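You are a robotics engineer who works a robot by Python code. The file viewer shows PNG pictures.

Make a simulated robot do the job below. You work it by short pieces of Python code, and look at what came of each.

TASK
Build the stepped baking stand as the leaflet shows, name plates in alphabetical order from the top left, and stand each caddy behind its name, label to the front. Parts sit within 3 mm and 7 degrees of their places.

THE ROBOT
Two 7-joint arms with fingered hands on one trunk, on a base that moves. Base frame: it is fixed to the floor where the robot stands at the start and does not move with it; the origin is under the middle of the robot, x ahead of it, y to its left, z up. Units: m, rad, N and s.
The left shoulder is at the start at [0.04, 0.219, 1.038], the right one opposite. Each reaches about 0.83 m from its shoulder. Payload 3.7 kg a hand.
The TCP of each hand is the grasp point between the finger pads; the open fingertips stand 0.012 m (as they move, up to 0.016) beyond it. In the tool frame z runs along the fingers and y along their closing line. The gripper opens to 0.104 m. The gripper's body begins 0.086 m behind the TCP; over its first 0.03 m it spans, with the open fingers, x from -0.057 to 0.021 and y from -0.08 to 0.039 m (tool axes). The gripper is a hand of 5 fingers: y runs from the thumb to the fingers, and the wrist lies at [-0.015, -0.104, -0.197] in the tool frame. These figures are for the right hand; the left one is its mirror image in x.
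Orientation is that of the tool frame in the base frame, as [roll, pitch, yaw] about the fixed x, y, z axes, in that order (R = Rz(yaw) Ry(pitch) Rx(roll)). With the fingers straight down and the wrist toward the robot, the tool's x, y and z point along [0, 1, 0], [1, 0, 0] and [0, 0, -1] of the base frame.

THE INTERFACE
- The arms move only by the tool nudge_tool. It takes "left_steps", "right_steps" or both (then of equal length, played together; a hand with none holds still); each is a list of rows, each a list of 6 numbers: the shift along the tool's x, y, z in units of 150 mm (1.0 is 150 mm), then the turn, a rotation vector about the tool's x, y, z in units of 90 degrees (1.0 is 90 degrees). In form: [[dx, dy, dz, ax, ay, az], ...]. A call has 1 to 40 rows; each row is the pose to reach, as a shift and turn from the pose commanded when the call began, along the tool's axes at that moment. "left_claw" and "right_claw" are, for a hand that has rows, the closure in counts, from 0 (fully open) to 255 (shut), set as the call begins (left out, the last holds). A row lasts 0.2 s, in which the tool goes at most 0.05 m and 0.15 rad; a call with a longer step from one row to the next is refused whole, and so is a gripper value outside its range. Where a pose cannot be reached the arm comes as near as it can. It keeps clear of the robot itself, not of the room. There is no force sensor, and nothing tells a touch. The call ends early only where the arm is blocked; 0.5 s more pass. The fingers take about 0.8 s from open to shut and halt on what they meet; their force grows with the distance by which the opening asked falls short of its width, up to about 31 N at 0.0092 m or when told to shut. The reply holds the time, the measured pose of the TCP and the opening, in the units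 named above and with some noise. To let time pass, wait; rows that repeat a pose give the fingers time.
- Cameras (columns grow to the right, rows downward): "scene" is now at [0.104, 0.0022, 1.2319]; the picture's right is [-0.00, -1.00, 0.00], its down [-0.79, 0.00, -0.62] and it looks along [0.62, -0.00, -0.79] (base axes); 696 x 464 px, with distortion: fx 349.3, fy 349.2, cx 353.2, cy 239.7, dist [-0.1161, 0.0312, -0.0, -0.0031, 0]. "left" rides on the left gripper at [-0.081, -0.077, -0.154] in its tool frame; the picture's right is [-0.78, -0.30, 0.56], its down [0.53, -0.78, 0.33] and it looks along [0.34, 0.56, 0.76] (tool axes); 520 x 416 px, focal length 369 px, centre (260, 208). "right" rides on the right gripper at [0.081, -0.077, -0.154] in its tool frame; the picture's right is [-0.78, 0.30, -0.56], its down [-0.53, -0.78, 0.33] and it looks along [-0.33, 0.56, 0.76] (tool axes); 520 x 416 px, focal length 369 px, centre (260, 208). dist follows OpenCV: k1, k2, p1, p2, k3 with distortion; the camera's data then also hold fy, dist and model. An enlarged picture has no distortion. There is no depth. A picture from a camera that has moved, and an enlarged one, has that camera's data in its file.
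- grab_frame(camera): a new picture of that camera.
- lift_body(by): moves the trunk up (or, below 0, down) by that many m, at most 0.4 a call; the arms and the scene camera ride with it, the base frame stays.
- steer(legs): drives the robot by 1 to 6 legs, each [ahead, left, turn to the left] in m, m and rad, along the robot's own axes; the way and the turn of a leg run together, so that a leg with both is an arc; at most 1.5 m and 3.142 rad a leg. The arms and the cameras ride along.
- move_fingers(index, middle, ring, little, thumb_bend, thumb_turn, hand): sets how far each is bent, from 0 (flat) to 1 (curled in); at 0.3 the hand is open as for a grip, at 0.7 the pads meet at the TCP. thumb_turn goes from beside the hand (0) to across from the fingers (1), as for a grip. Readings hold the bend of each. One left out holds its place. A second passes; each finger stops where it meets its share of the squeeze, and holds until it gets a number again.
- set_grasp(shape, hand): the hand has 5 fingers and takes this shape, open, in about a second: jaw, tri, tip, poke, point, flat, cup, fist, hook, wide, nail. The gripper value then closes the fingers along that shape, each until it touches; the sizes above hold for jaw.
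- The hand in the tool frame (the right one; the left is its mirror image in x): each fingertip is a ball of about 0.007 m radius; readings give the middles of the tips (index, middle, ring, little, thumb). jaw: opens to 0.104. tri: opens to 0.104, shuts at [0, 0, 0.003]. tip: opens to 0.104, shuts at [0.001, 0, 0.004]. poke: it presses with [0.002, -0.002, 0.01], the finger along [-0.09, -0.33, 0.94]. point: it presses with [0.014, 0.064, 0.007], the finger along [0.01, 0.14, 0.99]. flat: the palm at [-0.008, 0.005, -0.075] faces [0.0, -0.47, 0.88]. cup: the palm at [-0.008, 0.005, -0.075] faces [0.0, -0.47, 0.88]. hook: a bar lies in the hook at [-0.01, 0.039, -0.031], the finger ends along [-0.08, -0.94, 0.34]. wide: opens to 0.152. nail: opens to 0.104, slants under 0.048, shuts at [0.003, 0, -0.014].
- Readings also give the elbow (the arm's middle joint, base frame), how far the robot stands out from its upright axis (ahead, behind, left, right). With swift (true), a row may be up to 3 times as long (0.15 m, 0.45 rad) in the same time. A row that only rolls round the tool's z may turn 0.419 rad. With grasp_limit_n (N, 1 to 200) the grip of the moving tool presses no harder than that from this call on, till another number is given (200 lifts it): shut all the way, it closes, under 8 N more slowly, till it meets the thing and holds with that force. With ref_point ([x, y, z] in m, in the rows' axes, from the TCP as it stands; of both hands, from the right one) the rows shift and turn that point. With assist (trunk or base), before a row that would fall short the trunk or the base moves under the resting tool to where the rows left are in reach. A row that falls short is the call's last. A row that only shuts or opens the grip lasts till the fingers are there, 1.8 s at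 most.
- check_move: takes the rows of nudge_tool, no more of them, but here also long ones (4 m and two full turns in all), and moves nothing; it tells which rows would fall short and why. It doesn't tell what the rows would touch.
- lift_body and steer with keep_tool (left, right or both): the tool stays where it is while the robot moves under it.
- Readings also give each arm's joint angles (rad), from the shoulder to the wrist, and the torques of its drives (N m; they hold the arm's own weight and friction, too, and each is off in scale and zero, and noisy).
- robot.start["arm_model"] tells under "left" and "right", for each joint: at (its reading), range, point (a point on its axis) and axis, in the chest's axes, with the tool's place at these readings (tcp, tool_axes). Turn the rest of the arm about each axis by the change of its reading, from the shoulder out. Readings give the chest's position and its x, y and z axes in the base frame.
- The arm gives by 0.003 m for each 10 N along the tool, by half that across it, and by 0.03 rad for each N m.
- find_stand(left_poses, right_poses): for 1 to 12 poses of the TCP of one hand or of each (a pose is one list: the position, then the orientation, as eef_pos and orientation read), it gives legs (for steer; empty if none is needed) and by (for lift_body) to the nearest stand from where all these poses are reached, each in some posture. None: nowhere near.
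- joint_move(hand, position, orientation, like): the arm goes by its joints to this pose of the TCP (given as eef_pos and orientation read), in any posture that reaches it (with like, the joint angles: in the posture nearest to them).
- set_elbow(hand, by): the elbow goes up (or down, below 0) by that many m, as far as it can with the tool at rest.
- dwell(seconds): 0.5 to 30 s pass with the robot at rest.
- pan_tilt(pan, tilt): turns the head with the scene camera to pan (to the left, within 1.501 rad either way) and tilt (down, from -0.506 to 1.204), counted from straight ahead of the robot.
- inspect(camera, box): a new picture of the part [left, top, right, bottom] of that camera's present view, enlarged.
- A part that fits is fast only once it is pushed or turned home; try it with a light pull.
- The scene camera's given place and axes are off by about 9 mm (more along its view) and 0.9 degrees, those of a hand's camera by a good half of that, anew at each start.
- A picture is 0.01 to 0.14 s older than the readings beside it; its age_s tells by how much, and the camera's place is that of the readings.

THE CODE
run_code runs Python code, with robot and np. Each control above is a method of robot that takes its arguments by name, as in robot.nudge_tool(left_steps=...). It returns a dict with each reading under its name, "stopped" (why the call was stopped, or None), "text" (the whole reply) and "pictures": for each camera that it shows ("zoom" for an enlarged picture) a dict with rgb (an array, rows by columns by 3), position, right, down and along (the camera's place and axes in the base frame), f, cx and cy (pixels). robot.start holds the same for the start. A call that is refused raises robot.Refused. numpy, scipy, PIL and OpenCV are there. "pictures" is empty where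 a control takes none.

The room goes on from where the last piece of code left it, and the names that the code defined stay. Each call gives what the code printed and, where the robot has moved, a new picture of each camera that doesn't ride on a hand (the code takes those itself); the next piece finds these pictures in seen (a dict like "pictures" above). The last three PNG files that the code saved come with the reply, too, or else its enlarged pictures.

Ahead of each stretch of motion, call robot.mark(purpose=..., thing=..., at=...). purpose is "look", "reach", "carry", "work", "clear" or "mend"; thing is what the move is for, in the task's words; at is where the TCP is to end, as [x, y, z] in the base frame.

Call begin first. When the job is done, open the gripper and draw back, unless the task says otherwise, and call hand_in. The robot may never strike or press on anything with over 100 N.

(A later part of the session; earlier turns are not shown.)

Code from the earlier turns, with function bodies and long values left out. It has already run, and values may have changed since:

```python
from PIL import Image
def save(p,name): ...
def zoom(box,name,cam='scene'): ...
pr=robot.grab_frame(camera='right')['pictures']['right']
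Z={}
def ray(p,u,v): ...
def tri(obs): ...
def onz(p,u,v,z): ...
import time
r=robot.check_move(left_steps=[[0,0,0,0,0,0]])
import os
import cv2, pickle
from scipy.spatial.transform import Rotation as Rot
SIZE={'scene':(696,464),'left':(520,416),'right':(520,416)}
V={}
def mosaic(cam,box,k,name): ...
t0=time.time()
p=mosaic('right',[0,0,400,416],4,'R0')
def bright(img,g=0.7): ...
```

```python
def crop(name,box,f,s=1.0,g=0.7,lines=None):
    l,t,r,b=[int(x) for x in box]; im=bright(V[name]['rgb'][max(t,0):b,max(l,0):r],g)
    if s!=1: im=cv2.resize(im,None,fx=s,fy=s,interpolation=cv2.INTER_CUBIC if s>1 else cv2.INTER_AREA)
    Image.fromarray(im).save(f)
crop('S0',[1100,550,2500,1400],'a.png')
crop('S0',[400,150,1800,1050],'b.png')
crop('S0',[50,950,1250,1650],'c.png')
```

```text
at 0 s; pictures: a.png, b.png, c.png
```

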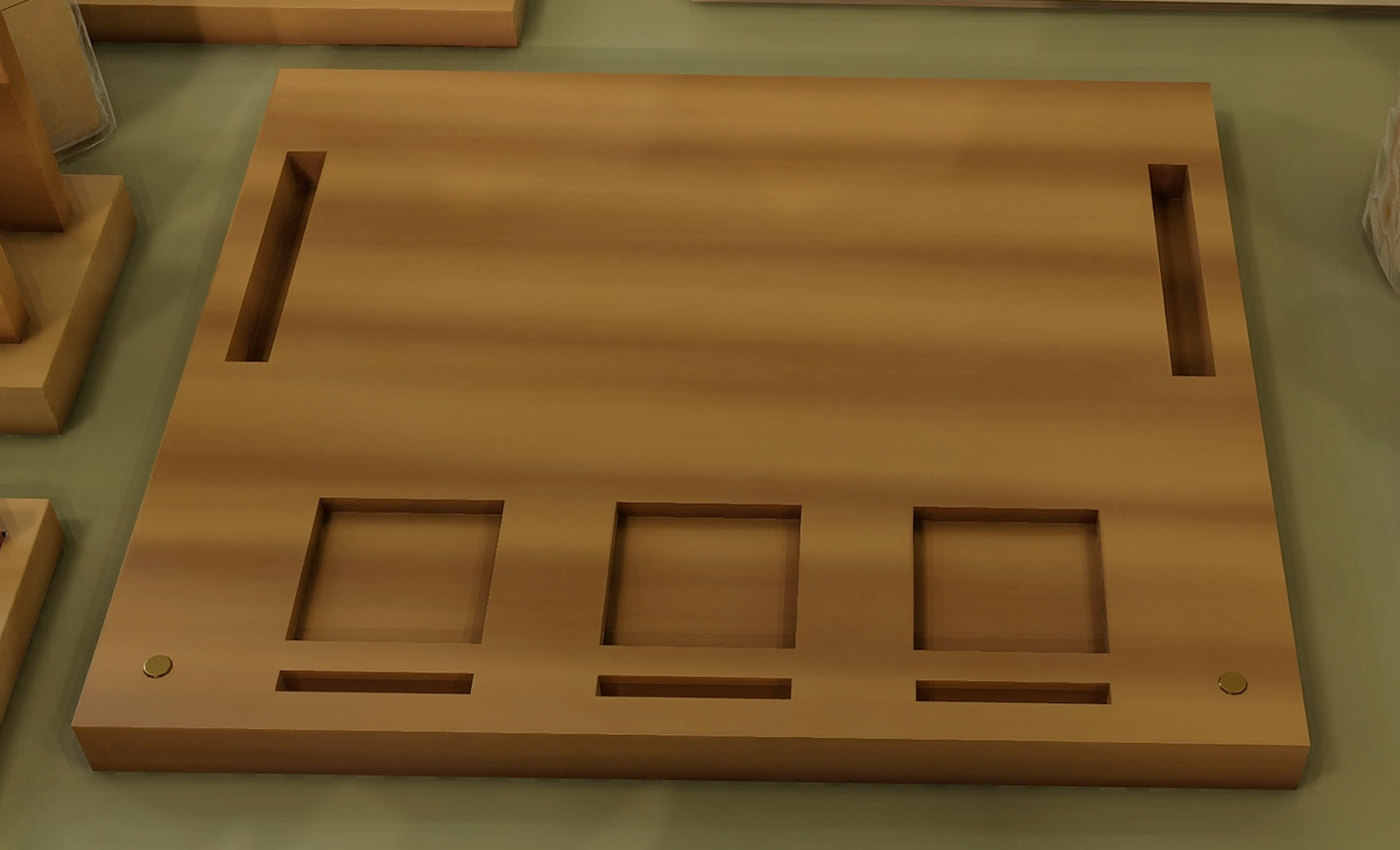

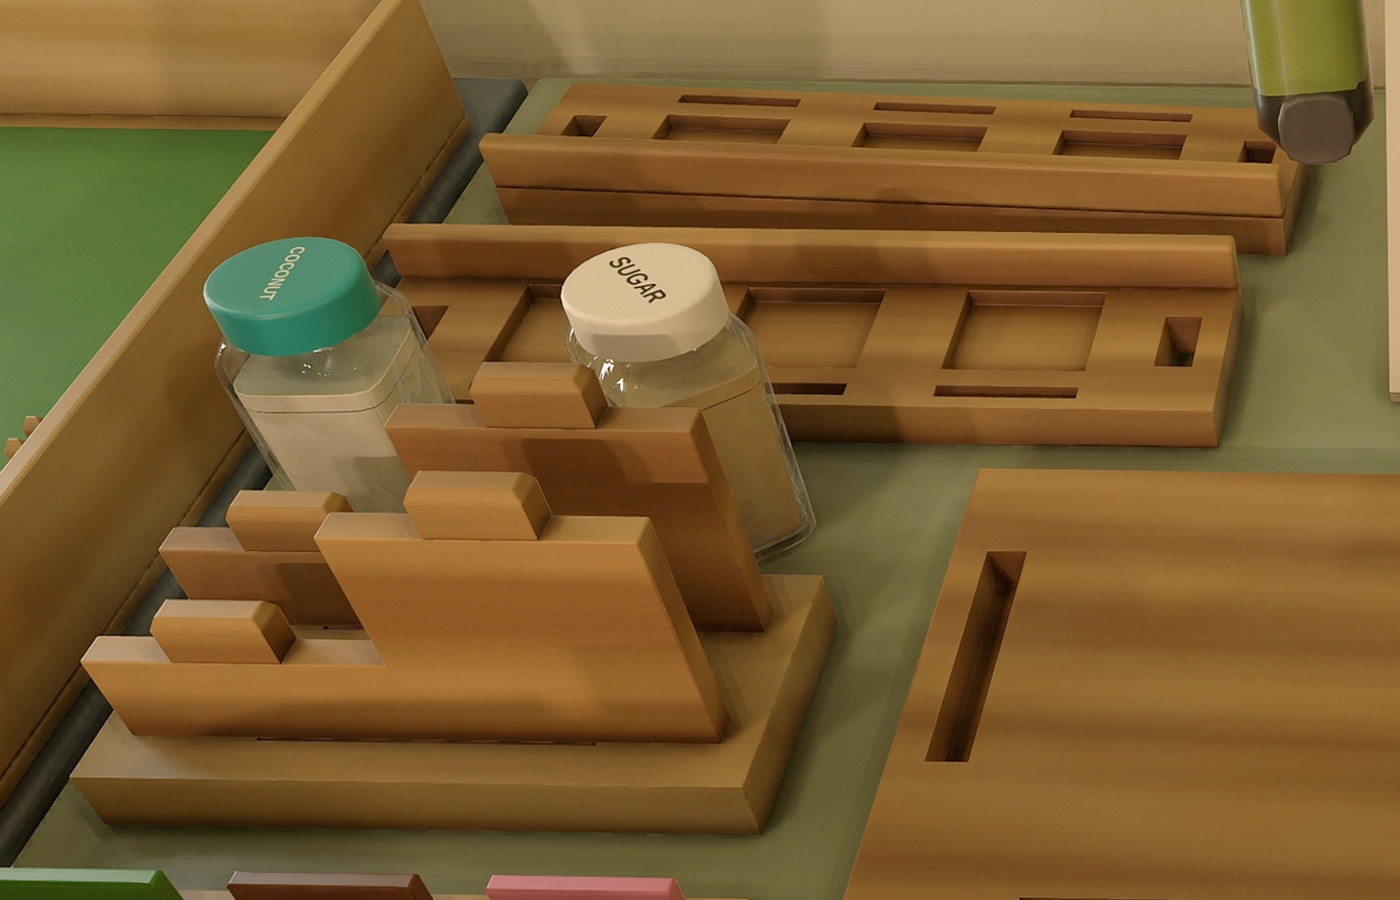

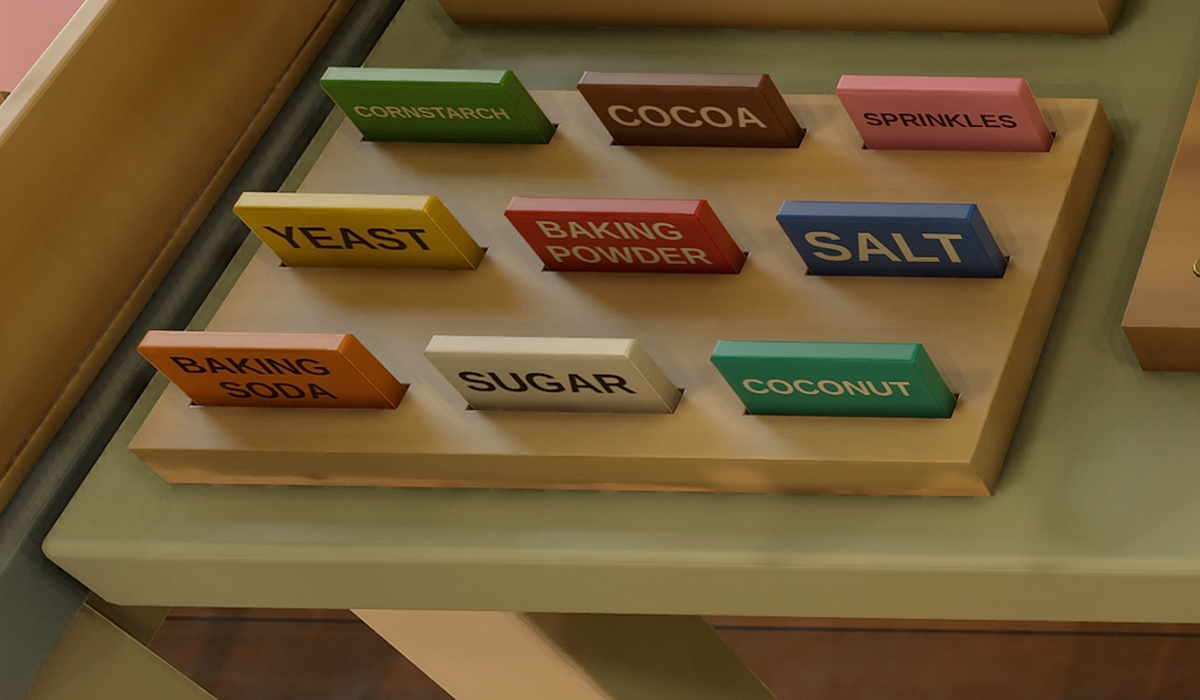

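```python
from scipy.optimize import least_squares
P=dict(tz=0.795,
 bx=0.478,by=0.035,bw=0.0,bz=0.815,baf=-0.055,bab=0.225,bW=0.32,pk=0.052,pitch=0.085,sa=-0.04,sl=0.052,sw=0.008,ta=0.13,tb=0.14,tl=0.10,tw=0.014,
 rx=0.58,ry=0.33,rw=0.,rz=0.82,rL=0.2,rD=0.09,
 Ax=0.565,Ay=0.33,Aw=0.,Bx=0.61,By=0.33,Bw=0.,uL=0.175,uT=0.012,uh1=0.027,uh2=0.072,us=0.0,ut1=0.045,ut2=-0.045,utl=0.032,
 qx=0.46,qy=0.32,qw=0.,qz=0.81,qL=0.21,qD=0.12,qpx=0.042,qpy=0.068,qox=0.,qoy=0.,nh=0.025,nl=0.05,nt=0.006,
 Nx=0.79,Ny=0.27,Nw=0.,Fx=0.88,Fy=0.27,Fw=np.pi,hT=0.016,hf=-0.055,hb=0.04,hW=0.32,ma=-0.005,ml=0.034,mw=0.014,mb=0.14,rh=0.02,rt=0.008,rW=0.32)
for c in ('scene','left','right'):
    for i in range(6): P[f'{c}{i}']=0.
def fr(x,y,w,z):
    c,s=np.cos(w),np.sin(w)
    return lambda a,b,h=0.: np.array([x+c*a-s*b,y+s*a+c*b,z+h])
def rect(D,n,F,a,b,la,lb,h=0.):
    D[n+'BL']=F(a+la/2,b+lb/2,h);D[n+'BR']=F(a+la/2,b-lb/2,h);D[n+'FL']=F(a-la/2,b+lb/2,h);D[n+'FR']=F(a-la/2,b-lb/2,h)
PL=[['cornstarch','cocoa','sprinkles'],['yeast','powder','salt'],['soda','sugar','coconut']]
def sup_pts(D,n,F,p):
    # local: a = thickness, b = length (low end +b)
    T=p['uT'];L=p['uL']
    rect(D,n+'hi',F,0,(p['us']-L/2)/2,T,L/2+p['us'],p['uh2']); rect(D,n+'lo',F,0,(p['us']+L/2)/2,T,L/2-p['us'],p['uh1'])
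    rect(D,n+'bot',F,0,0,T,L,0); rect(D,n+'t1',F,0,p['ut1'],T,p['utl'],p['uh1']); rect(D,n+'t2',F,0,p['ut2'],T,p['utl'],p['uh2'])
def shelf_pts(D,n,F,p):
    rect(D,n+'top',F,(p['hf']+p['hb'])/2,0,p['hb']-p['hf'],p['hW']); rect(D,n+'bot',F,(p['hf']+p['hb'])/2,0,p['hb']-p['hf'],p['hW'],-p['hT'])
    for k,m in zip((1,0,-1),'LMR'):
        rect(D,n+'p'+m,F,0,k*p['pitch'],p['pk'],p['pk']); rect(D,n+'s'+m,F,p['sa'],k*p['pitch'],p['sw'],p['sl'])
    rect(D,n+'mL',F,p['ma'],p['mb'],p['ml'],p['mw']); rect(D,n+'mR',F,p['ma'],-p['mb'],p['ml'],p['mw'])
    rect(D,n+'rail',F,p['hb']-p['rt']/2,0,p['rt'],p['rW'],p['rh']); rect(D,n+'rail0',F,p['hb']-p['rt']/2,0,p['rt'],p['rW'],0)
def model(p):
    D={}
    F=fr(p['bx'],p['by'],p['bw'],p['bz'])
    rect(D,'btop',F,(p['baf']+p['bab'])/2,0,p['bab']-p['baf'],p['bW']); rect(D,'bbot',F,(p['baf']+p['bab'])/2,0,p['bab']-p['baf'],p['bW'],p['tz']-p['bz'])
    for k,m in zip((1,0,-1),'LMR'):
        rect(D,'bp'+m,F,0,k*p['pitch'],p['pk'],p['pk']); rect(D,'bs'+m,F,p['sa'],k*p['pitch'],p['sw'],p['sl'])
    rect(D,'btL',F,p['ta'],p['tb'],p['tl'],p['tw']); rect(D,'btR',F,p['ta'],-p['tb'],p['tl'],p['tw'])
    F=fr(p['rx'],p['ry'],p['rw'],p['rz']); rect(D,'rtop',F,0,0,p['rD'],p['rL']); rect(D,'rbot',F,0,0,p['rD'],p['rL'],p['tz']-p['rz'])
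    for n in 'AB': sup_pts(D,n,fr(p[n+'x'],p[n+'y'],p[n+'w'],p['rz']),p)
    F=fr(p['qx'],p['qy'],p['qw'],p['qz']); rect(D,'qtop',F,p['qox'],p['qoy'],p['qD'],p['qL']); rect(D,'qbot',F,p['qox'],p['qoy'],p['qD'],p['qL'],p['tz']-p['qz'])
    for i in range(3):
        for j in range(3):
            rect(D,PL[i][j]+'s',F,(1-i)*p['qpx'],(1-j)*p['qpy'],p['sw'],p['sl']); rect(D,PL[i][j]+'T',F,(1-i)*p['qpx'],(1-j)*p['qpy'],p['nt'],p['nl'],p['nh'])
    for n in 'NF': shelf_pts(D,n,fr(p[n+'x'],p[n+'y'],p[n+'w'],p['tz']+p['hT']),p)
    return D
def campose(v,p=None):
    p=P if p is None else p
    R=np.array([v['right'],v['down'],v['along']],float).T
    U,_,Wt=np.linalg.svd(R);R=U@Wt
    c=v['cam']; e=np.array([p[f'{c}{i}'] for i in range(6)])
    o=np.array(v['position'])+R@e[:3]; R=R@Rot.from_rotvec(e[3:]).as_matrix()
    n=v.get('name')
    if n and f'{n}_0' in p:
        e=np.array([p[f'{n}_{i}'] for i in range(6)]); o=o+R@e[:3]; R=R@Rot.from_rotvec(e[3:]).as_matrix()
    return o,R
def proj(v,X,p=None,cp=None):
    o,R=cp if cp is not None else campose(v,p); Y=(np.asarray(X)-o)@R
    return np.stack([v['f']*Y[...,0]/Y[...,2]+v['cx'],v['f']*Y[...,1]/Y[...,2]+v['cy']],-1)
def ray(v,u,w):
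    o,R=campose(v); d=R@np.array([(u-v['cx'])/v['f'],(w-v['cy'])/v['f'],1]); return o,d/np.linalg.norm(d)
OBS=[]
def add(view,off,s,txt):
    for it in txt.replace('\n',';').split(';'):
        w=it.split()
        if not w: continue
        if len(w)==9:
            for k,c in enumerate(['BL','BR','FL','FR']):
                if w[1+2*k]!='-': OBS.append((view,w[0]+c,off[0]+float(w[1+2*k])/s,off[1]+float(w[2+2*k])/s))
        else: OBS.append((view,w[0],off[0]+float(w[1])/s,off[1]+float(w[2])/s))
add('S0',(1100,550),1,'''btop 279 69 1210 84 71 725 1310 745; bbotFL 94 770; bbotFR 1297 789
btL 288 152 327 152 225 361 268 362; btR 1148 164 1187 165 1172 376 1216 377
bpL 319 498 504 501 286 640 482 643; bpM 617 502 801 505 600 645 796 648; bpR 913 507 1099 510 914 650 1110 653
bsL 280 671 473 674 275 691 471 694; bsM 598 676 792 679 596 696 791 699; bsR 916 680 1110 683 916 701 1111 704''')
add('R0',(0,0),0.841346,'''btopBL 361 276; btopBR 954 696; btL 328 362 356 382 167 544 202 565; btR 890 744 910 758 819 934 842 948
bpL 175 729 320 808 71 862 231 942; bpM 403 854 532 925 323 989 463 1058; bpR 606 966 719 1029 543 1098 667 1160
bsL 50 892 210 971 34 911 198 990; bsM 306 1018 446 1087 295 1037 437 1105; bsR 530 1129 653 1189 522 1146 647 1206
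NtopFR 556 334; NbotFR 553 351; NmR 574 222 597 238 542 263 567 280; NpR 442 91 543 171 385 150 490 230; NsR 372 165 476 243 364 173 469 251
FtopFL 762 110; FmLFR 706 101; FmLFL 725 118; FbotBL 683 208
BhiFR 113 194; BhiBR 136 174; BbotFR 98 324; rtopBR 179 297''')
add('S0',(400,150),1,'''NtopFR 1214 412; NbotFR 1217 446; NmR 1168 317 1202 317 1156 366 1191 367; NpR 969 291 1106 293 944 368 1087 370; NsR 937 386 1078 388 934 396 1076 398
NpM 749 287 885 290 - - 856 367; NpLBL 528 285; NpLFL 484 361; NsMBR 847 383; NsMFR 843 394; NmLBR 448 306; Nrail 389 224 1234 236 383 236 1233 247; Nrail0FR 1236 289
FtopFR 571 84; FmRFR 577 115; FmRFL 606 116; FsR 797 106 678 102 801 99 683 95; FsM 993 113 873 109 996 106 877 102; FsL 1190 121 1070 117 1192 114 1073 110
FpRFR 668 115; FpRFL 789 119; FpMFR 865 122; FpMFL 987 127; FpLFR 1062 130; FpLFL 1187 135; FmLFR 1245 141; FmLFL 1275 142; FbotBL 1285 254; FbotBR 509 223; Frail0BR 497 186; Frail0BL 1283 217
Frail 1278 177 479 145 1279 165 486 133
Ahi 329 513 650 517 314 539 640 545; AloFL 80 661; AloBL 98 636; AloFR 385 666; AbotFL 133 736; AbotFR 721 742; At2FL 420 539; At2FR 538 541; At1FL 168 662; At1FR 280 663
Bhi 398 404 700 408 385 426 690 431; BloFL 159 549; BloBL 174 527; BbotFR 762 631
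rtop - - 822 575 70 777 743 786; rbotFL 106 824; rbotFR 760 833''')
add('L0',(0,0),1.060606,'''AhiFL 598 261; AhiBL 577 227; AloFL 352 597; AloBL 332 563; AloFR 654 374; AbotFL 390 636; AbotFR 1021 209; At2FL 723 163; At2FR 863 62; At1FL 434 527; At1FR 543 449
BhiFL 496 138; BhiBL 477 107; BloFL 279 468; BloBL 262 439; BloFR 556 253; BbotFL 319 514
rtop 256 475 - - 386 712 1119 220; rbotFL 413 735; rbotFR 1121 275; qtopBL 459 826; qtopFL 706 1263; qbotFL 720 1273
cornstarchsFR 714 754; cornstarchsFL 525 869; cocoasFR 998 583; cocoasFL 785 713; sprinklessFL 1081 534; yeastsFR 818 901; yeastsFL 609 1019; powdersFR 1129 730; powdersFL 896 861; sodasFR 934 1074; sodasFL 708 1189; sugarsFL 1022 1032
cornstarchT 485 816 674 700 497 836 688 719; yeastT 572 966 778 850 585 988 793 871; sodaT 670 1142 897 1025 686 1166 914 1049; cocoaT 752 649 965 517 767 668 981 536; powderT 865 799 1101 665 881 821 1119 687
NbotFL 167 326''')
add('S0',(50,950),1,'''qtop - - 1099 99 127 448 971 463; qbotFL 170 483; qbotFR 990 497
cornstarchs - - 560 124 361 141 548 144; cocoas - - 808 128 610 145 799 148; sprinkless - - 1057 132 862 149 1050 152; yeasts - - 489 247 278 266 477 270; powders - - 749 252 541 270 740 274; salts - - 1012 256 805 275 1004 278
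sodas - - 411 384 188 406 397 409; sugars - - 686 388 465 410 675 414; coconuts - - 961 393 742 415 953 418
cornstarchT 329 67 512 69 319 82 502 85; cocoaT 584 71 767 73 576 86 760 88; sprinklesT 842 75 1024 77 835 90 1019 93; yeastT 244 192 436 195 233 209 426 212; powderT 513 196 706 199 504 213 698 216; saltT 783 200 976 204 776 218 970 221
sodaT 148 330 351 334 136 349 339 353; sugarT 434 335 637 338 424 354 628 358; coconutT 718 340 921 343 710 359 916 363''')
for n in V: V[n]['name']=n
EXTRA=[]
def solve(keys=None,verbose=True):
    keys=list(P) if keys is None else keys
    views=sorted({o[0] for o in OBS}); by={v:[o for o in OBS if o[0]==v] for v in views}
    P0=dict(P)
    def res(x):
        p=dict(P0);p.update(zip(keys,x));D=model(p);r=[]
        for v in views:
            X=np.array([D[o[1]] for o in by[v]]);r.append((proj(V[v],X,p)-np.array([o[2:4] for o in by[v]])).ravel()/V[v].get('sig',1.0))
        for c,k in (('scene',1),('left',.55),('right',.55)):
            r.append(np.array([p[f'{c}{i}'] for i in range(6)])/(k*np.array([.005,.005,.008,.009,.009,.009])))
        for v in V:
            if f'{v}_0' in p: r.append(np.array([p[f'{v}_{i}'] for i in range(6)])/V[v].get('psig',np.array([.0003]*3+[.0007]*3)))
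        for f in EXTRA: r.append(np.atleast_1d(f(p)))
        return np.concatenate(r)
    s=least_squares(res,[P[k] for k in keys],x_scale=0.01,loss='soft_l1',f_scale=2.0)
    P.update(zip(keys,s.x)); cov=np.linalg.pinv(s.jac.T@s.jac); sd=dict(zip(keys,np.sqrt(np.diag(cov))))
    if verbose:
        D=model(P)
        for v in views:
            e=np.array([proj(V[v],D[o[1]])-o[2:4] for o in by[v]]); n=np.linalg.norm(e,axis=1)
            print(v,'rms',np.sqrt((e**2).mean()).round(2),[(by[v][i][1],e[i].round(1).tolist()) for i in np.where(n>3.5)[0]])
        print('  '.join(f'{k}={P[k]:.4f}({sd[k]*1000:.1f})' for k in keys if '_' not in k))
    return sd
sd=solve()
```

```text
L0 rms 1.54 [('AloFL', [-3.2, -6.7]), ('At2FL', [-0.6, 4.2]), ('At1FR', [0.3, 3.5]), ('BhiBL', [-0.6, 4.0]), ('BloFL', [-2.4, -4.6]), ('rtopFL', [-0.4, -3.7])]
R0 rms 1.19 [('NtopFR', [6.8, -1.2]), ('NpRBR', [-1.2, -4.1])]
S0 rms 0.95 [('AhiFR', [-2.4, -2.8]), ('coconutsFL', [3.7, -1.2])]
tz=0.8080(6.4)  bx=0.4685(3.7)  by=0.0367(3.5)  bw=-0.0093(3.7)  bz=0.8269(6.2)  baf=-0.0548(0.8)  bab=0.2232(3.1)  bW=0.3137(4.3)  pk=0.0512(0.7)  pitch=0.0824(1.1)  sa=-0.0393(0.5)  sl=0.0507(0.7)  sw=0.0068(0.1)  ta=0.1295(1.8)  tb=0.1393(1.9)  tl=0.0991(1.4)  tw=0.0125(0.2)  rx=0.5875(5.0)  ry=0.3295(2.9)  rw=-0.0073(3.9)  rz=0.8275(6.2)  rL=0.1953(2.7)  rD=0.0976(1.4)  Ax=0.5621(4.7)  Ay=0.3299(2.9)  Aw=-0.0063(4.0)  Bx=0.6131(5.3)  By=0.3296(3.0)  Bw=-0.0074(4.2)  uL=0.1739(2.4)  uT=0.0109(0.2)  uh1=0.0280(0.4)  uh2=0.0719(1.0)  us=-0.0002(0.1)  ut1=0.0456(0.7)  ut2=-0.0450(0.7)  utl=0.0314(0.5)  qx=0.4374(3.4)  qy=0.3243(2.7)  qw=-0.0088(3.7)  qz=0.8234(6.2)  qL=0.2048(2.8)  qD=0.1214(1.7)  qpx=0.0441(0.6)  qpy=0.0685(0.9)  qox=0.0000(0.2)  qoy=-0.0001(0.1)  nh=0.0222(0.3)  nl=0.0488(0.7)  nt=0.0057(0.1)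  Nx=0.7853(7.5)  Ny=0.2741(3.0)  Nw=-0.0073(3.8)  Fx=0.9101(9.2)  Fy=0.2591(3.2)  Fw=3.0847(3.9)  hT=0.0145(0.3)  hf=-0.0491(0.8)  hb=0.0366(0.6)  hW=0.3135(4.3)  ma=-0.0059(0.2)  ml=0.0325(0.6)  mw=0.0124(0.3)  mb=0.1392(1.9)  rh=0.0171(0.3)  rt=0.0079(0.4)  rW=0.3130(4.3)  scene0=0.0059(4.0)  scene1=-0.0048(2.9)  scene2=-0.0125(3.4)  scene3=0.0054(0.7)  scene4=-0.0002(2.3)  scene5=-0.0112(2.9)  left0=-0.0026(2.7)  left1=-0.0023(2.5)  left2=0.0007(3.3)  left3=-0.0069(2.6)  left4=0.0088(1.9)  left5=-0.0014(2.9)  right0=-0.0042(3.0)  right1=0.0034(2.3)  right2=0.0023(3.0)  right3=-0.0011(2.3)  right4=-0.0051(1.7)  right5=0.0068(2.9)
at 0 s; pictures: none, as the robot has not moved
```

```python
crop('S0',[2400,330,3500,1500],'a.png')
crop('S0',[550,330,1300,780],'b.png',s=1.8)
p=robot.inspect(camera='left',box=[250,0,380,104])['pictures']['zoom']; V['L0b']=dict(p,cam='left',name='L0b'); crop('L0b',[0,0,520,416],'c.png',s=2)
```

```text
at 0 s; pictures: a.png, b.png, c.png
```

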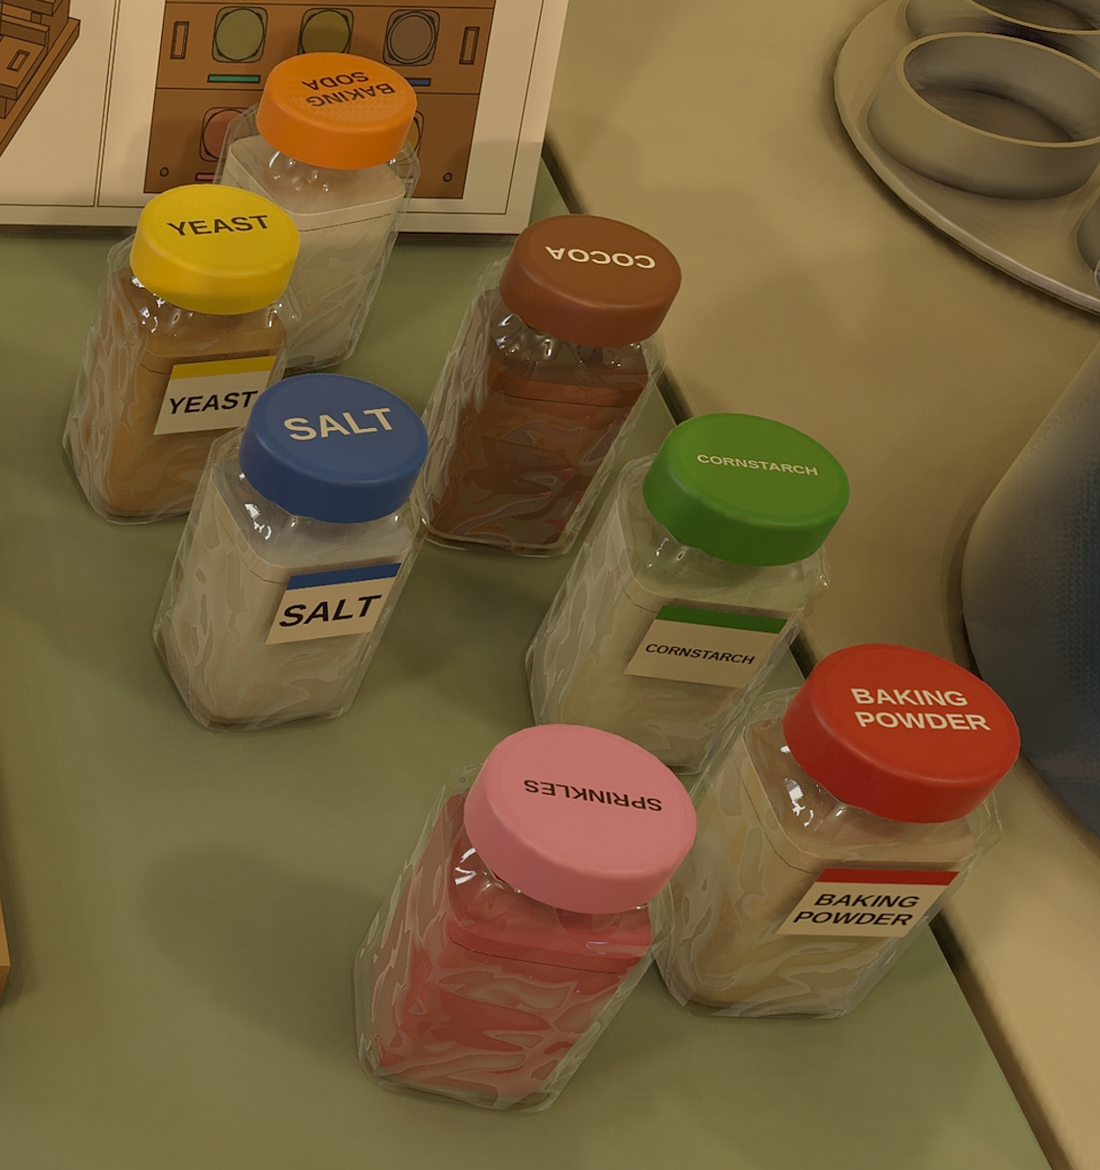

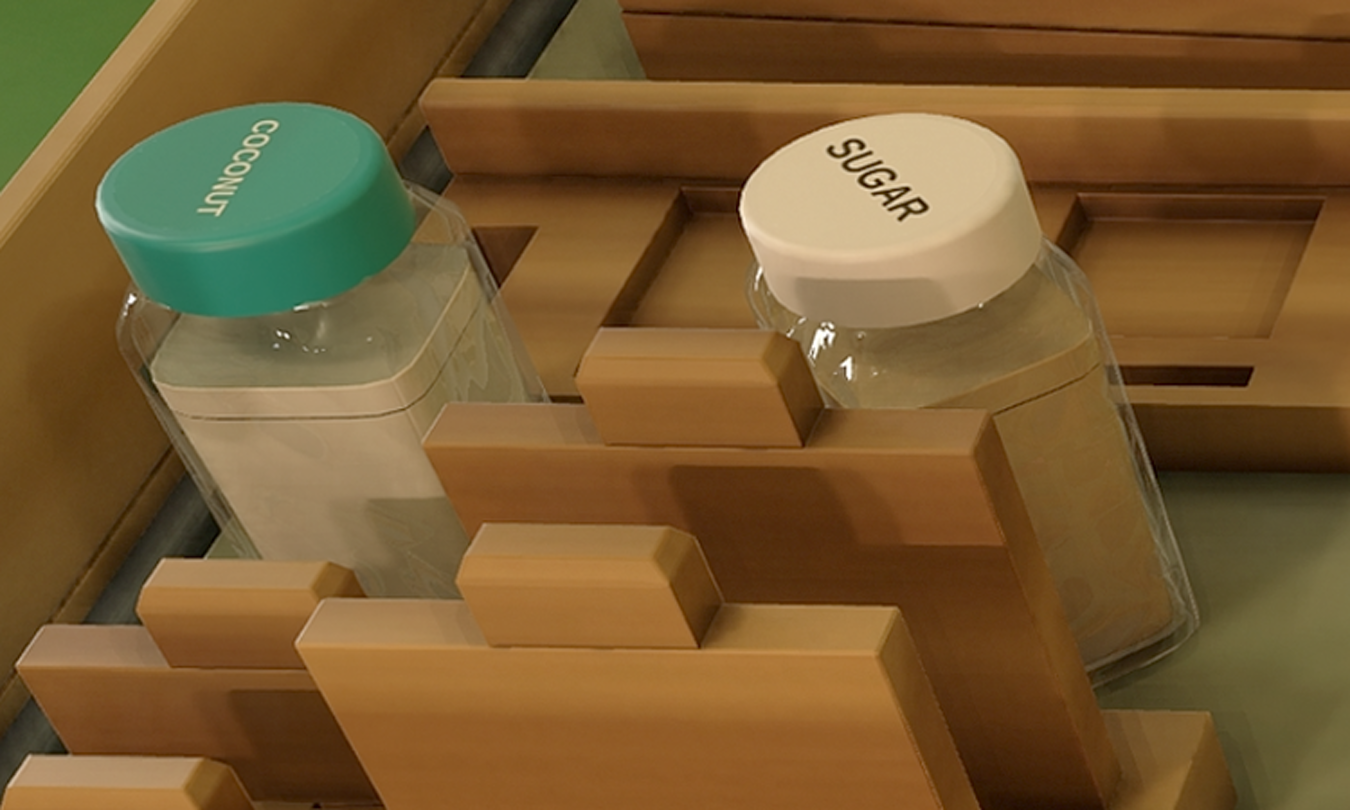

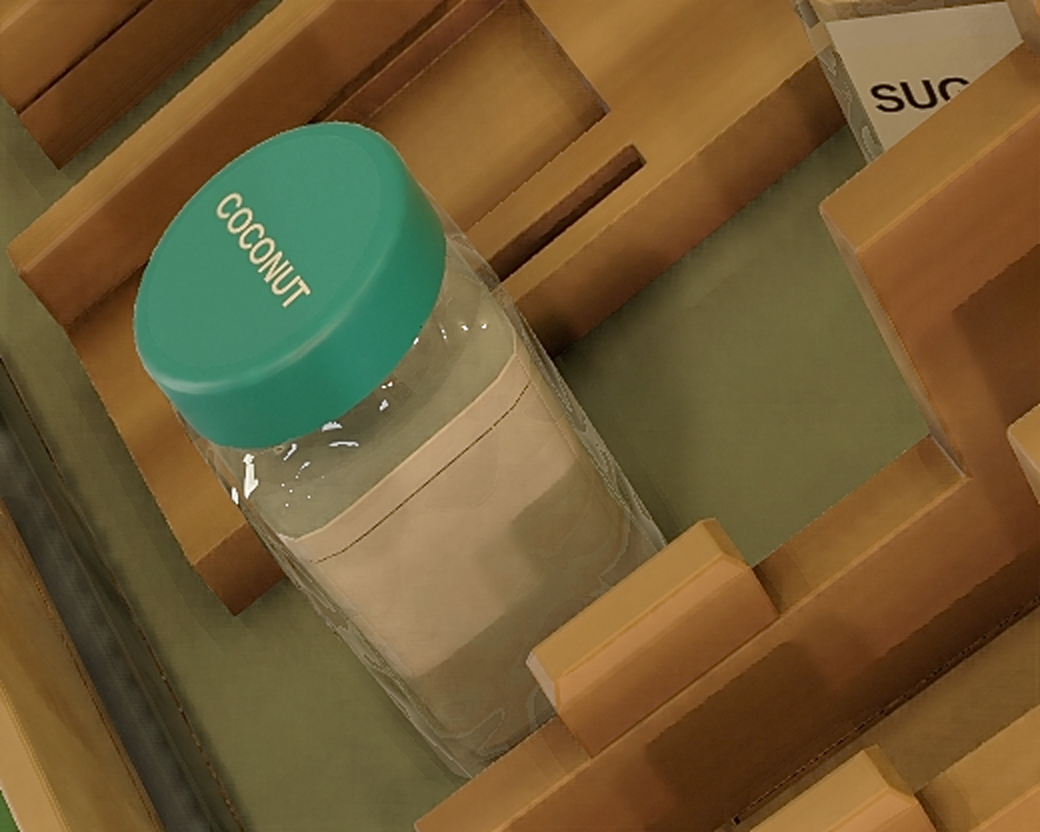

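```python
from scipy.ndimage import map_coordinates, gaussian_filter
from scipy.spatial import ConvexHull
def lab(v):
    if 'lab' not in v: v['lab']=cv2.GaussianBlur(cv2.cvtColor(bright(v['rgb']),cv2.COLOR_RGB2LAB).astype(np.float32),(0,0),1.0)
    return v['lab']
def edge_search(v,uv,nrm,rng,wL=1.0):
    L=lab(v); t=np.arange(-rng-1,rng+1.01,0.5)
    pts=uv[:,None,:]+nrm[:,None,:]*t[None,:,None]; tan=np.stack([-nrm[:,1],nrm[:,0]],1)
    prof=0
    for k in (-2,0,2):
        q=pts+k*tan[:,None,:]
        prof=prof+np.stack([map_coordinates(L[...,c],[q[...,1]-0.5,q[...,0]-0.5],order=1,mode='nearest') for c in range(3)],-1)/3
    prof=prof*np.array([wL,1,1])
    g=np.linalg.norm(prof[:,4:]-prof[:,:-4],axis=-1)/2; tt=t[2:-2]
    i=np.argmax(g[:,1:-1]*(1-0.3*(tt[1:-1]/rng)**2),1)+1; k=np.arange(len(uv))
    a,b,c=g[k,i-1],g[k,i],g[k,i+1]; d=np.clip(0.5*(a-c)/np.minimum(a-2*b+c,-1e-6),-1,1)
    return uv+nrm*(tt[i]+0.5*d)[:,None], b
def lid_pts(c,r,h,Rm=np.eye(3),bev=0.0012):
    th=np.linspace(0,2*np.pi,120,endpoint=False); u=np.stack([np.cos(th),np.sin(th),0*th],1)
    rings=[(r-bev,0),(r-.3*bev,-.3*bev),(r,-bev),(r,-h+bev),(r-.3*bev,-h+.3*bev),(r-bev,-h)]
    return np.concatenate([u*a+[0,0,b] for a,b in rings])@Rm.T+c
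ANG=np.linspace(0,2*np.pi,72,endpoint=False); NR=np.stack([np.cos(ANG),np.sin(ANG)],1)
def fit_lid(views,x0,free=(0,1),rngs=(14,6,3),masks=None):
    x=np.array(x0,float); free=list(free)
    for rng in rngs:
        E=[]
        for vn in views:
            v=V[vn]; uv=proj(v,lid_pts(x[:3],x[3],x[4])); s=uv[np.argmax(uv@NR.T,0)]
            e,g=edge_search(v,s,NR,rng*v['f']/2000+1,wL=0.4); ok=(g>1.2)&(e[:,0]>3)&(e[:,1]>3)&(e[:,0]<v['rgb'].shape[1]-3)&(e[:,1]<v['rgb'].shape[0]-3)
            if masks and vn in masks: ok&=masks[vn](e)
            E.append((v,(e*NR).sum(1),ok))
        def res(y):
            z=x.copy();z[free]=y;X=lid_pts(z[:3],z[3],z[4])
            return np.concatenate([((proj(v,X)@NR.T).max(0)-d)[ok] for v,d,ok in E])
        s=least_squares(res,x[free],x_scale=0.001,loss='cauchy',f_scale=1.0); x[free]=s.x
    return x,np.median(np.abs(s.fun)),len(s.fun)
c,e=tri([(V['S0'],550+240/1.8,330+170/1.8),(V['L0b'],263/2,252/2)]);print(c,e)
x,e,n=fit_lid(['S0','L0b'],[*c,0.021,0.014],free=range(5));print(x,e,n,'height',x[2]-P['tz'])
LID=dict(h=x[2]-P['tz'],r=x[3],t=x[4])
seed={'soda':(2400+342,330+92),'yeast':(2400+218,330+226),'cocoa':(2400+598,330+260),'salt':(2400+338,330+424),'cornstarch':(2400+756,330+465),'powder':(2400+915,330+710),'sprinkles':(2400+592,330+795),'sugar':(550+880/1.8,330+182/1.8),'coconut':(550+240/1.8,330+170/1.8)}
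CAD={}
for k,(u,v) in seed.items():
    c=onz(V['S0'],u,v,x[2]); y,e,n=fit_lid(['S0'],[*c,x[3],x[4]]); CAD[k]=y[:3]; y2,e2,_=fit_lid(['S0'],y,free=range(3),rngs=(3,)); print(k,y[:3],round(e,2),n,y2[:3])
def topview(vn,c,half=0.025,n=300,z=None):
    g=np.linspace(half,-half,n); A,B=np.meshgrid(g,g,indexing='ij')
    X=np.stack([c[0]+A,c[1]+B,0*A+(c[2] if z is None else z)],-1); uv=(proj(V[vn],X)-0.5).astype(np.float32)
    return bright(cv2.remap(V[vn]['rgb'],uv[...,0],uv[...,1],cv2.INTER_CUBIC))
ims=[topview('S0',CAD[k]) for k in seed]
Image.fromarray(np.vstack([np.hstack(ims[i:i+3]) for i in (0,3,6)])).save('a.png')
```

```text
[0.6867 0.3886 0.8993] [0.0002, 0.0002]
[0.6865 0.3887 0.8993 0.023  0.0141] 0.3734537040117374 144 height 0.0913278487597603
soda [ 0.7016 -0.249   0.8993] 0.18 72 [ 0.701  -0.2487  0.8997]
yeast [ 0.6261 -0.1959  0.8993] 0.32 72 [ 0.626  -0.1959  0.8993]
cocoa [ 0.6124 -0.3019  0.8993] 0.35 72 [ 0.6134 -0.3025  0.8986]
salt [ 0.5362 -0.2101  0.8993] 0.36 72 [ 0.5373 -0.2106  0.8984]
cornstarch [ 0.5212 -0.3147  0.8993] 0.28 72 [ 0.522  -0.3153  0.8986]
powder [ 0.4343 -0.3205  0.8993] 0.29 72 [ 0.4343 -0.3205  0.8993]
sprinkles [ 0.4067 -0.2363  0.8993] 0.18 72 [ 0.4063 -0.236   0.8998]
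sugar [0.6847 0.2792 0.8993] 0.23 72 [0.6848 0.2792 0.8992]
coconut [0.6862 0.3886 0.8993] 0.19 72 [0.6868 0.389  0.8989]
at 0 s; pictures: a.png
```

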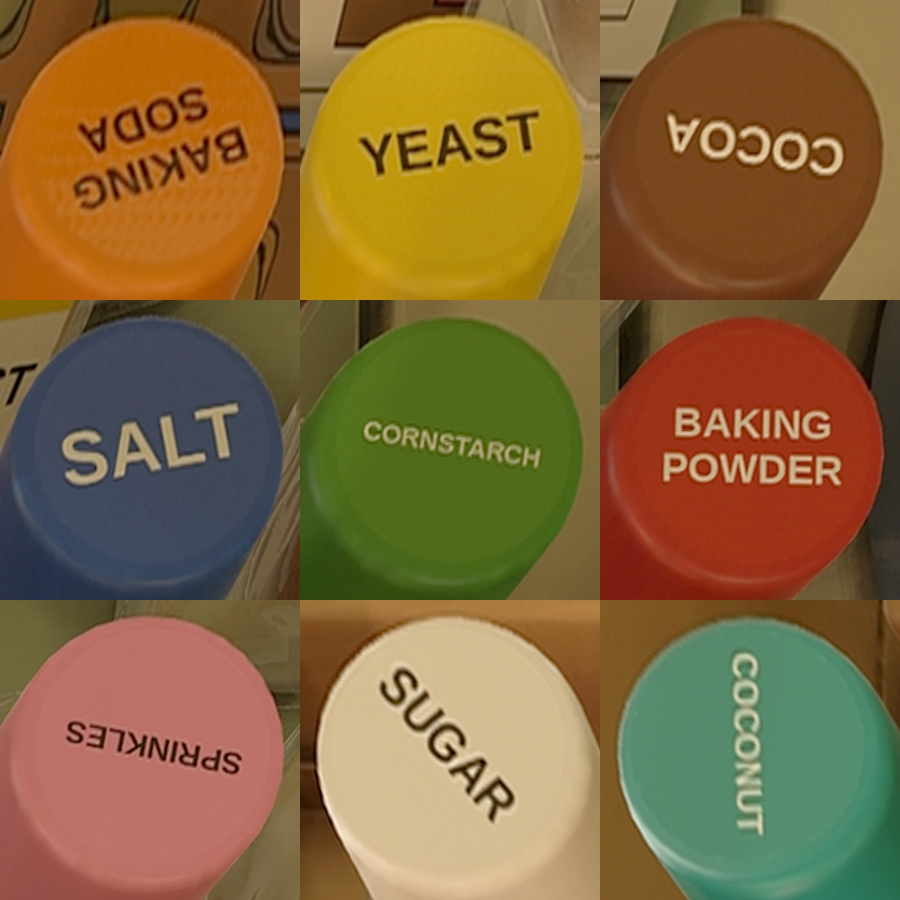

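```python
AM=robot.start['arm_model']
def rv(a,t):
    K=np.array([[0,-a[2],a[1]],[a[2],0,-a[0]],[-a[1],a[0],0]]);return np.eye(3)+np.sin(t)*K+(1-np.cos(t))*K@K
ARM={}
for h in AM:
    m=AM[h]; ax=np.array(m['axis']);ax/=np.linalg.norm(ax,axis=1)[:,None]
    ARM[h]=dict(at=np.array(m['at']),rng=np.array(m['range']),pt=np.array(m['point']),ax=ax,tcp=np.array(m['tcp']),R=np.array(m['tool_axes']).T)
def fk(h,q,full=False):
    m=ARM[h];R=np.eye(3);t=np.zeros(3);pts=[];axs=[]
    for i in range(7):
        pts.append(R@m['pt'][i]+t);axs.append(R@m['ax'][i])
        Ri=rv(m['ax'][i],q[i]-m['at'][i]);t=t+R@(m['pt'][i]-Ri@m['pt'][i]);R=R@Ri
    p=R@m['tcp']+t
    return (p,R@m['R'],np.array(pts),np.array(axs)) if full else (p,R@m['R'])
R0=np.array([[0,1,0],[1,0,0],[0,0,-1.]]).T
def Rz(d): return Rot.from_euler('z',d,degrees=True).as_matrix()
def Ry(d): return Rot.from_euler('y',d,degrees=True).as_matrix()
def Rx(d): return Rot.from_euler('x',d,degrees=True).as_matrix()
def Rt(yaw,pitch=0): return Rz(yaw)@Ry(pitch)@R0
def ik(h,p,R,q0,it=60,center=0.15):
    m=ARM[h];q=np.array(q0,float);lo,hi=m['rng'].T;mid=(lo+hi)/2;half=(hi-lo)/2
    for k in range(it):
        a,Ra,pts,axs=fk(h,q,True)
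        e=np.r_[p-a,0.3*Rot.from_matrix(R@Ra.T).as_rotvec()]
        J=np.vstack([np.cross(axs,a-pts).T,0.3*axs.T]);Ji=J.T@np.linalg.inv(J@J.T+1e-4*np.eye(6))
        z=-center*((q-mid)/half)**5*(k<it-8)
        dq=Ji@e+(np.eye(7)-Ji@J)@z;n=np.abs(dq).max()
        q=np.clip(q+dq*min(1,0.3/max(n,1e-9)),lo,hi)
    return q,np.linalg.norm(e),np.minimum(q-lo,hi-q).min()
Q0={h:np.array(robot.start[h+'_joint angles']) for h in ARM}
def track(h,chest,poses,q=None,show=True):
    q=Q0[h] if q is None else q; prev=None;out=[]
    for name,p,yaw in poses:
        p=np.array(p)-chest; mm=9;ee=0
        if prev is not None:
            n=int(max(abs(yaw-prev[1])/15,np.linalg.norm(p-prev[0])/0.08))+1
            for s in np.linspace(0,1,n+1)[1:-1]:
                q,e,mg=ik(h,prev[0]+(p-prev[0])*s,Rt(prev[1]+(yaw-prev[1])*s),q,it=16);mm=min(mm,mg);ee=max(ee,e)
        q,e,mg=ik(h,p,Rt(yaw),q);prev=(p,yaw)
        el=fk(h,q,True)[2][3]+chest
        if show: print(f'  {name:10s} err {e:.3f} marg {mg:.2f} (way {ee:.3f} {mm:.2f}) q',q.round(2),'elbow',el.round(2))
        out.append((e,mg))
    return q,out
print(fk('left',Q0['left'],True)[2])
for ch in ([0.0,0,1.038],[0.12,0,1.15],[0.2,0,1.2],[0.2,0.05,1.15]):
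    print(ch)
    track('left',np.array(ch),[('A',[.562,.31,.887],0),('slotR',[.62,-.104,.887],90),('B',[.613,.31,.887],0),('slotL',[.62,.175,.887],90),('N',[.78,.274,.82],0),('mid',[.552,.036,.865],0),('F',[.917,.26,.82],0),('up',[.75,.2,1.0],30),('top',[.643,.036,.91],180)])
p=robot.start['pictures']['scene']
def scene_ray_z(p,u,v,z):
    K=np.array([[p['f'],0,p['cx']],[0,p['fy'],p['cy']],[0,0,1]]);x=cv2.undistortPoints(np.array([[[u,v]]],float),K,np.array(p['dist']))[0,0]
    return onz(dict(p,cam='scene',f=1,cx=0,cy=0),x[0],x[1],z)
for n,u,v,z in [('leg',232,398,0),('leg',447,402,0),('leg2',200,415,0),('leg2',475,402,0),('base',345,432,.25),('edge',330,288,.808),('wallL',250,72,.808),('leaflet',324,125,.808),('leaflet',508,130,.808)]: print(n,scene_ray_z(p,u,v,z))
```

```text
[[ 0.0393  0.1484  0.0009]
 [ 0.0393  0.2169  0.0011]
 [ 0.0398  0.3119 -0.0053]
 [ 0.056   0.5342 -0.007 ]
 [ 0.1269  0.5257  0.0569]
 [ 0.2667  0.4671  0.1859]
 [ 0.2999  0.4672  0.1421]]
[0.0, 0, 1.038]
  A          err 0.000 marg 0.27 (way 0.000 9.00) q [-0.8   2.3   0.6   1.69  1.55 -0.69  0.82] elbow [0.21 0.45 1.18]
  slotR      err 0.497 marg 0.00 (way 0.415 0.00) q [-1.15  2.57  1.23  1.04  1.83 -1.88  2.81] elbow [0.29 0.37 1.15]
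  B          err 0.000 marg 0.17 (way 0.421 0.00) q [-0.95  2.4   0.69  1.45  1.7  -0.68  0.65] elbow [0.24 0.42 1.17]
  slotL      err 0.230 marg 0.00 (way 0.180 0.00) q [-1.15  2.57  1.1   1.05  1.58 -1.8   2.31] elbow [0.29 0.37 1.14]
  N          err 0.188 marg 0.00 (way 0.227 0.00) q [-1.15  2.57  0.86  0.47  2.25 -0.71  0.08] elbow [0.3  0.38 1.14]
  mid        err 0.120 marg 0.00 (way 0.184 0.00) q [-1.15  2.57  1.18  1.71  1.2  -1.13  1.48] elbow [0.29 0.37 1.14]
  F          err 0.506 marg 0.00 (way 0.353 0.00) q [-1.15  2.57  1.17  0.22  2.08 -0.72 -0.01] elbow [0.29 0.37 1.14]
  up         err 0.601 marg 0.00 (way 0.521 0.00) q [-1.15  2.57  1.28  0.03  2.11 -1.96 -1.46] elbow [0.29 0.37 1.15]
  top        err 0.441 marg 0.00 (way 0.929 0.00) q [-1.15  2.57  1.16  0.38  2.41 -2.01 -2.6 ] elbow [0.29 0.37 1.14]
[0.12, 0, 1.15]
  A          err 0.000 marg 0.36 (way 0.000 9.00) q [ 0.46  1.19 -0.53  2.16  0.82 -1.25  0.78] elbow [0.23 0.51 1.05]
  slotR      err 0.154 marg 0.00 (way 0.014 0.00) q [ 1.45 -0.4  -1.65  0.48  1.18 -2.01  2.53] elbow [0.44 0.07 1.12]
  B          err 0.000 marg 0.55 (way 0.000 0.06) q [ 1.27  1.22 -1.44  1.97  0.92 -1.02  0.91] elbow [0.28 0.51 1.12]
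  slotL      err 0.000 marg 0.23 (way 0.000 0.07) q [ 1.72  0.34 -2.01  1.5   1.47 -1.78  2.69] elbow [0.46 0.3  1.19]
  N          err 0.000 marg 1.06 (way 0.000 0.31) q [ 1.21  0.66 -1.36  1.12  0.98 -0.87  0.6 ] elbow [0.41 0.4  1.06]
  mid        err 0.000 marg 0.43 (way 0.000 0.52) q [ 1.31  0.47 -1.61  2.08  0.65 -1.58  1.62] elbow [0.44 0.34 1.08]
  F          err 0.071 marg 0.36 (way 0.000 0.36) q [ 1.31  0.27 -1.6   0.39  1.47 -0.66  0.19] elbow [0.46 0.28 1.07]
  up         err 0.528 marg 0.00 (way 1.146 0.00) q [ 2.24  0.46 -2.51  1.54  1.52 -0.94 -3.  ] elbow [0.4  0.35 1.32]
  top        err 0.034 marg 0.00 (way 0.457 0.00) q [ 1.49 -0.16 -1.5   0.33  1.79 -2.01 -2.57] elbow [0.47 0.15 1.13]
[0.2, 0, 1.2]
  A          err 0.000 marg 0.15 (way 0.000 9.00) q [-0.25  1.05  0.01  2.36  0.62 -1.24  0.7 ] elbow [0.22 0.49 1.04]
  slotR      err 0.168 marg 0.00 (way 0.126 0.00) q [ 0.69 -0.4  -0.6   0.98 -0.63 -2.01  2.07] elbow [0.44 0.08 0.99]
  B          err 0.000 marg 0.31 (way 0.115 0.00) q [ 0.01  0.73  0.    2.2   0.57 -1.44  0.41] elbow [0.26 0.43 0.97]
  slotL      err 0.022 marg 0.00 (way 0.023 0.00) q [ 0.33 -0.4  -0.12  1.8  -1.18 -2.01  1.19] elbow [0.35 0.09 0.93]
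  N          err 0.000 marg 0.78 (way 0.000 0.06) q [ 0.48  0.39 -0.24  1.47  0.36 -1.23  0.19] elbow [0.39 0.33 0.95]
  mid        err 0.000 marg 0.25 (way 0.000 0.31) q [ 0.06  0.01 -0.7   2.25 -0.36 -1.76  0.54] elbow [0.27 0.21 0.89]
  F          err 0.000 marg 0.39 (way 0.000 0.33) q [ 1.07  0.18 -0.43  0.42  0.47 -0.81  0.  ] elbow [0.52 0.27 1.07]
  up         err 0.000 marg 0.21 (way 0.000 0.29) q [ 1.2   0.64 -1.09  1.77  0.66 -1.8   1.37] elbow [0.49 0.39 1.12]
  top        err 0.231 marg 0.00 (way 0.180 0.00) q [ 1.89 -0.2  -2.57  1.04  2.86 -1.48  3.  ] elbow [0.54 0.14 1.28]
[0.2, 0.05, 1.15]
  A          err 0.000 marg 0.03 (way 0.000 9.00) q [ 0.34  1.25 -0.54  2.49  0.69 -1.36  1.06] elbow [0.29 0.57 1.05]
  slotR      err 0.128 marg 0.00 (way 0.028 0.00) q [ 1.49 -0.4  -1.78  0.64  1.45 -2.01  2.79] elbow [0.52 0.12 1.12]
  B          err 0.000 marg 0.20 (way 0.000 0.04) q [ 1.27  1.28 -1.5   2.31  0.76 -1.17  1.19] elbow [0.34 0.57 1.12]
  slotL      err 0.000 marg 0.01 (way 0.000 0.06) q [ 1.86  0.22 -2.13  1.76  1.68 -1.68  3.  ] elbow [0.54 0.32 1.23]
  N          err 0.000 marg 0.93 (way 0.000 0.20) q [ 1.18  0.8  -1.44  1.59  0.77 -1.01  0.98] elbow [0.46 0.48 1.06]
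  mid        err 0.000 marg 0.31 (way 0.000 0.30) q [ 1.46  0.23 -1.82  2.2   0.74 -1.7   2.01] elbow [0.55 0.32 1.11]
  F          err 0.000 marg 0.64 (way 0.000 0.41) q [ 1.26  0.33 -1.3   0.68  0.99 -0.84  0.45] elbow [0.53 0.35 1.06]
  up         err 0.000 marg 0.42 (way 0.000 0.44) q [ 1.78  0.56 -1.7   1.72  1.1  -1.59  1.67] elbow [0.51 0.42 1.21]
  top        err 0.232 marg 0.00 (way 0.172 0.00) q [ 1.9  -0.29 -2.57  0.87  2.86 -1.67  3.  ] elbow [0.53 0.16 1.23]
leg [0.3913 0.4002 0.    ]
leg [ 0.383  -0.3352  0.    ]
leg2 [0.3316 0.4982 0.    ]
leg2 [ 0.3804 -0.4333  0.    ]
base [0.2528 0.0086 0.25  ]
edge [0.3573 0.027  0.808 ]
wallL [1.0245 0.2754 0.808 ]
leaflet [0.7672 0.0591 0.808 ]
leaflet [ 0.7658 -0.354   0.808 ]
at 0 s; pictures: none, as the robot has not moved
```

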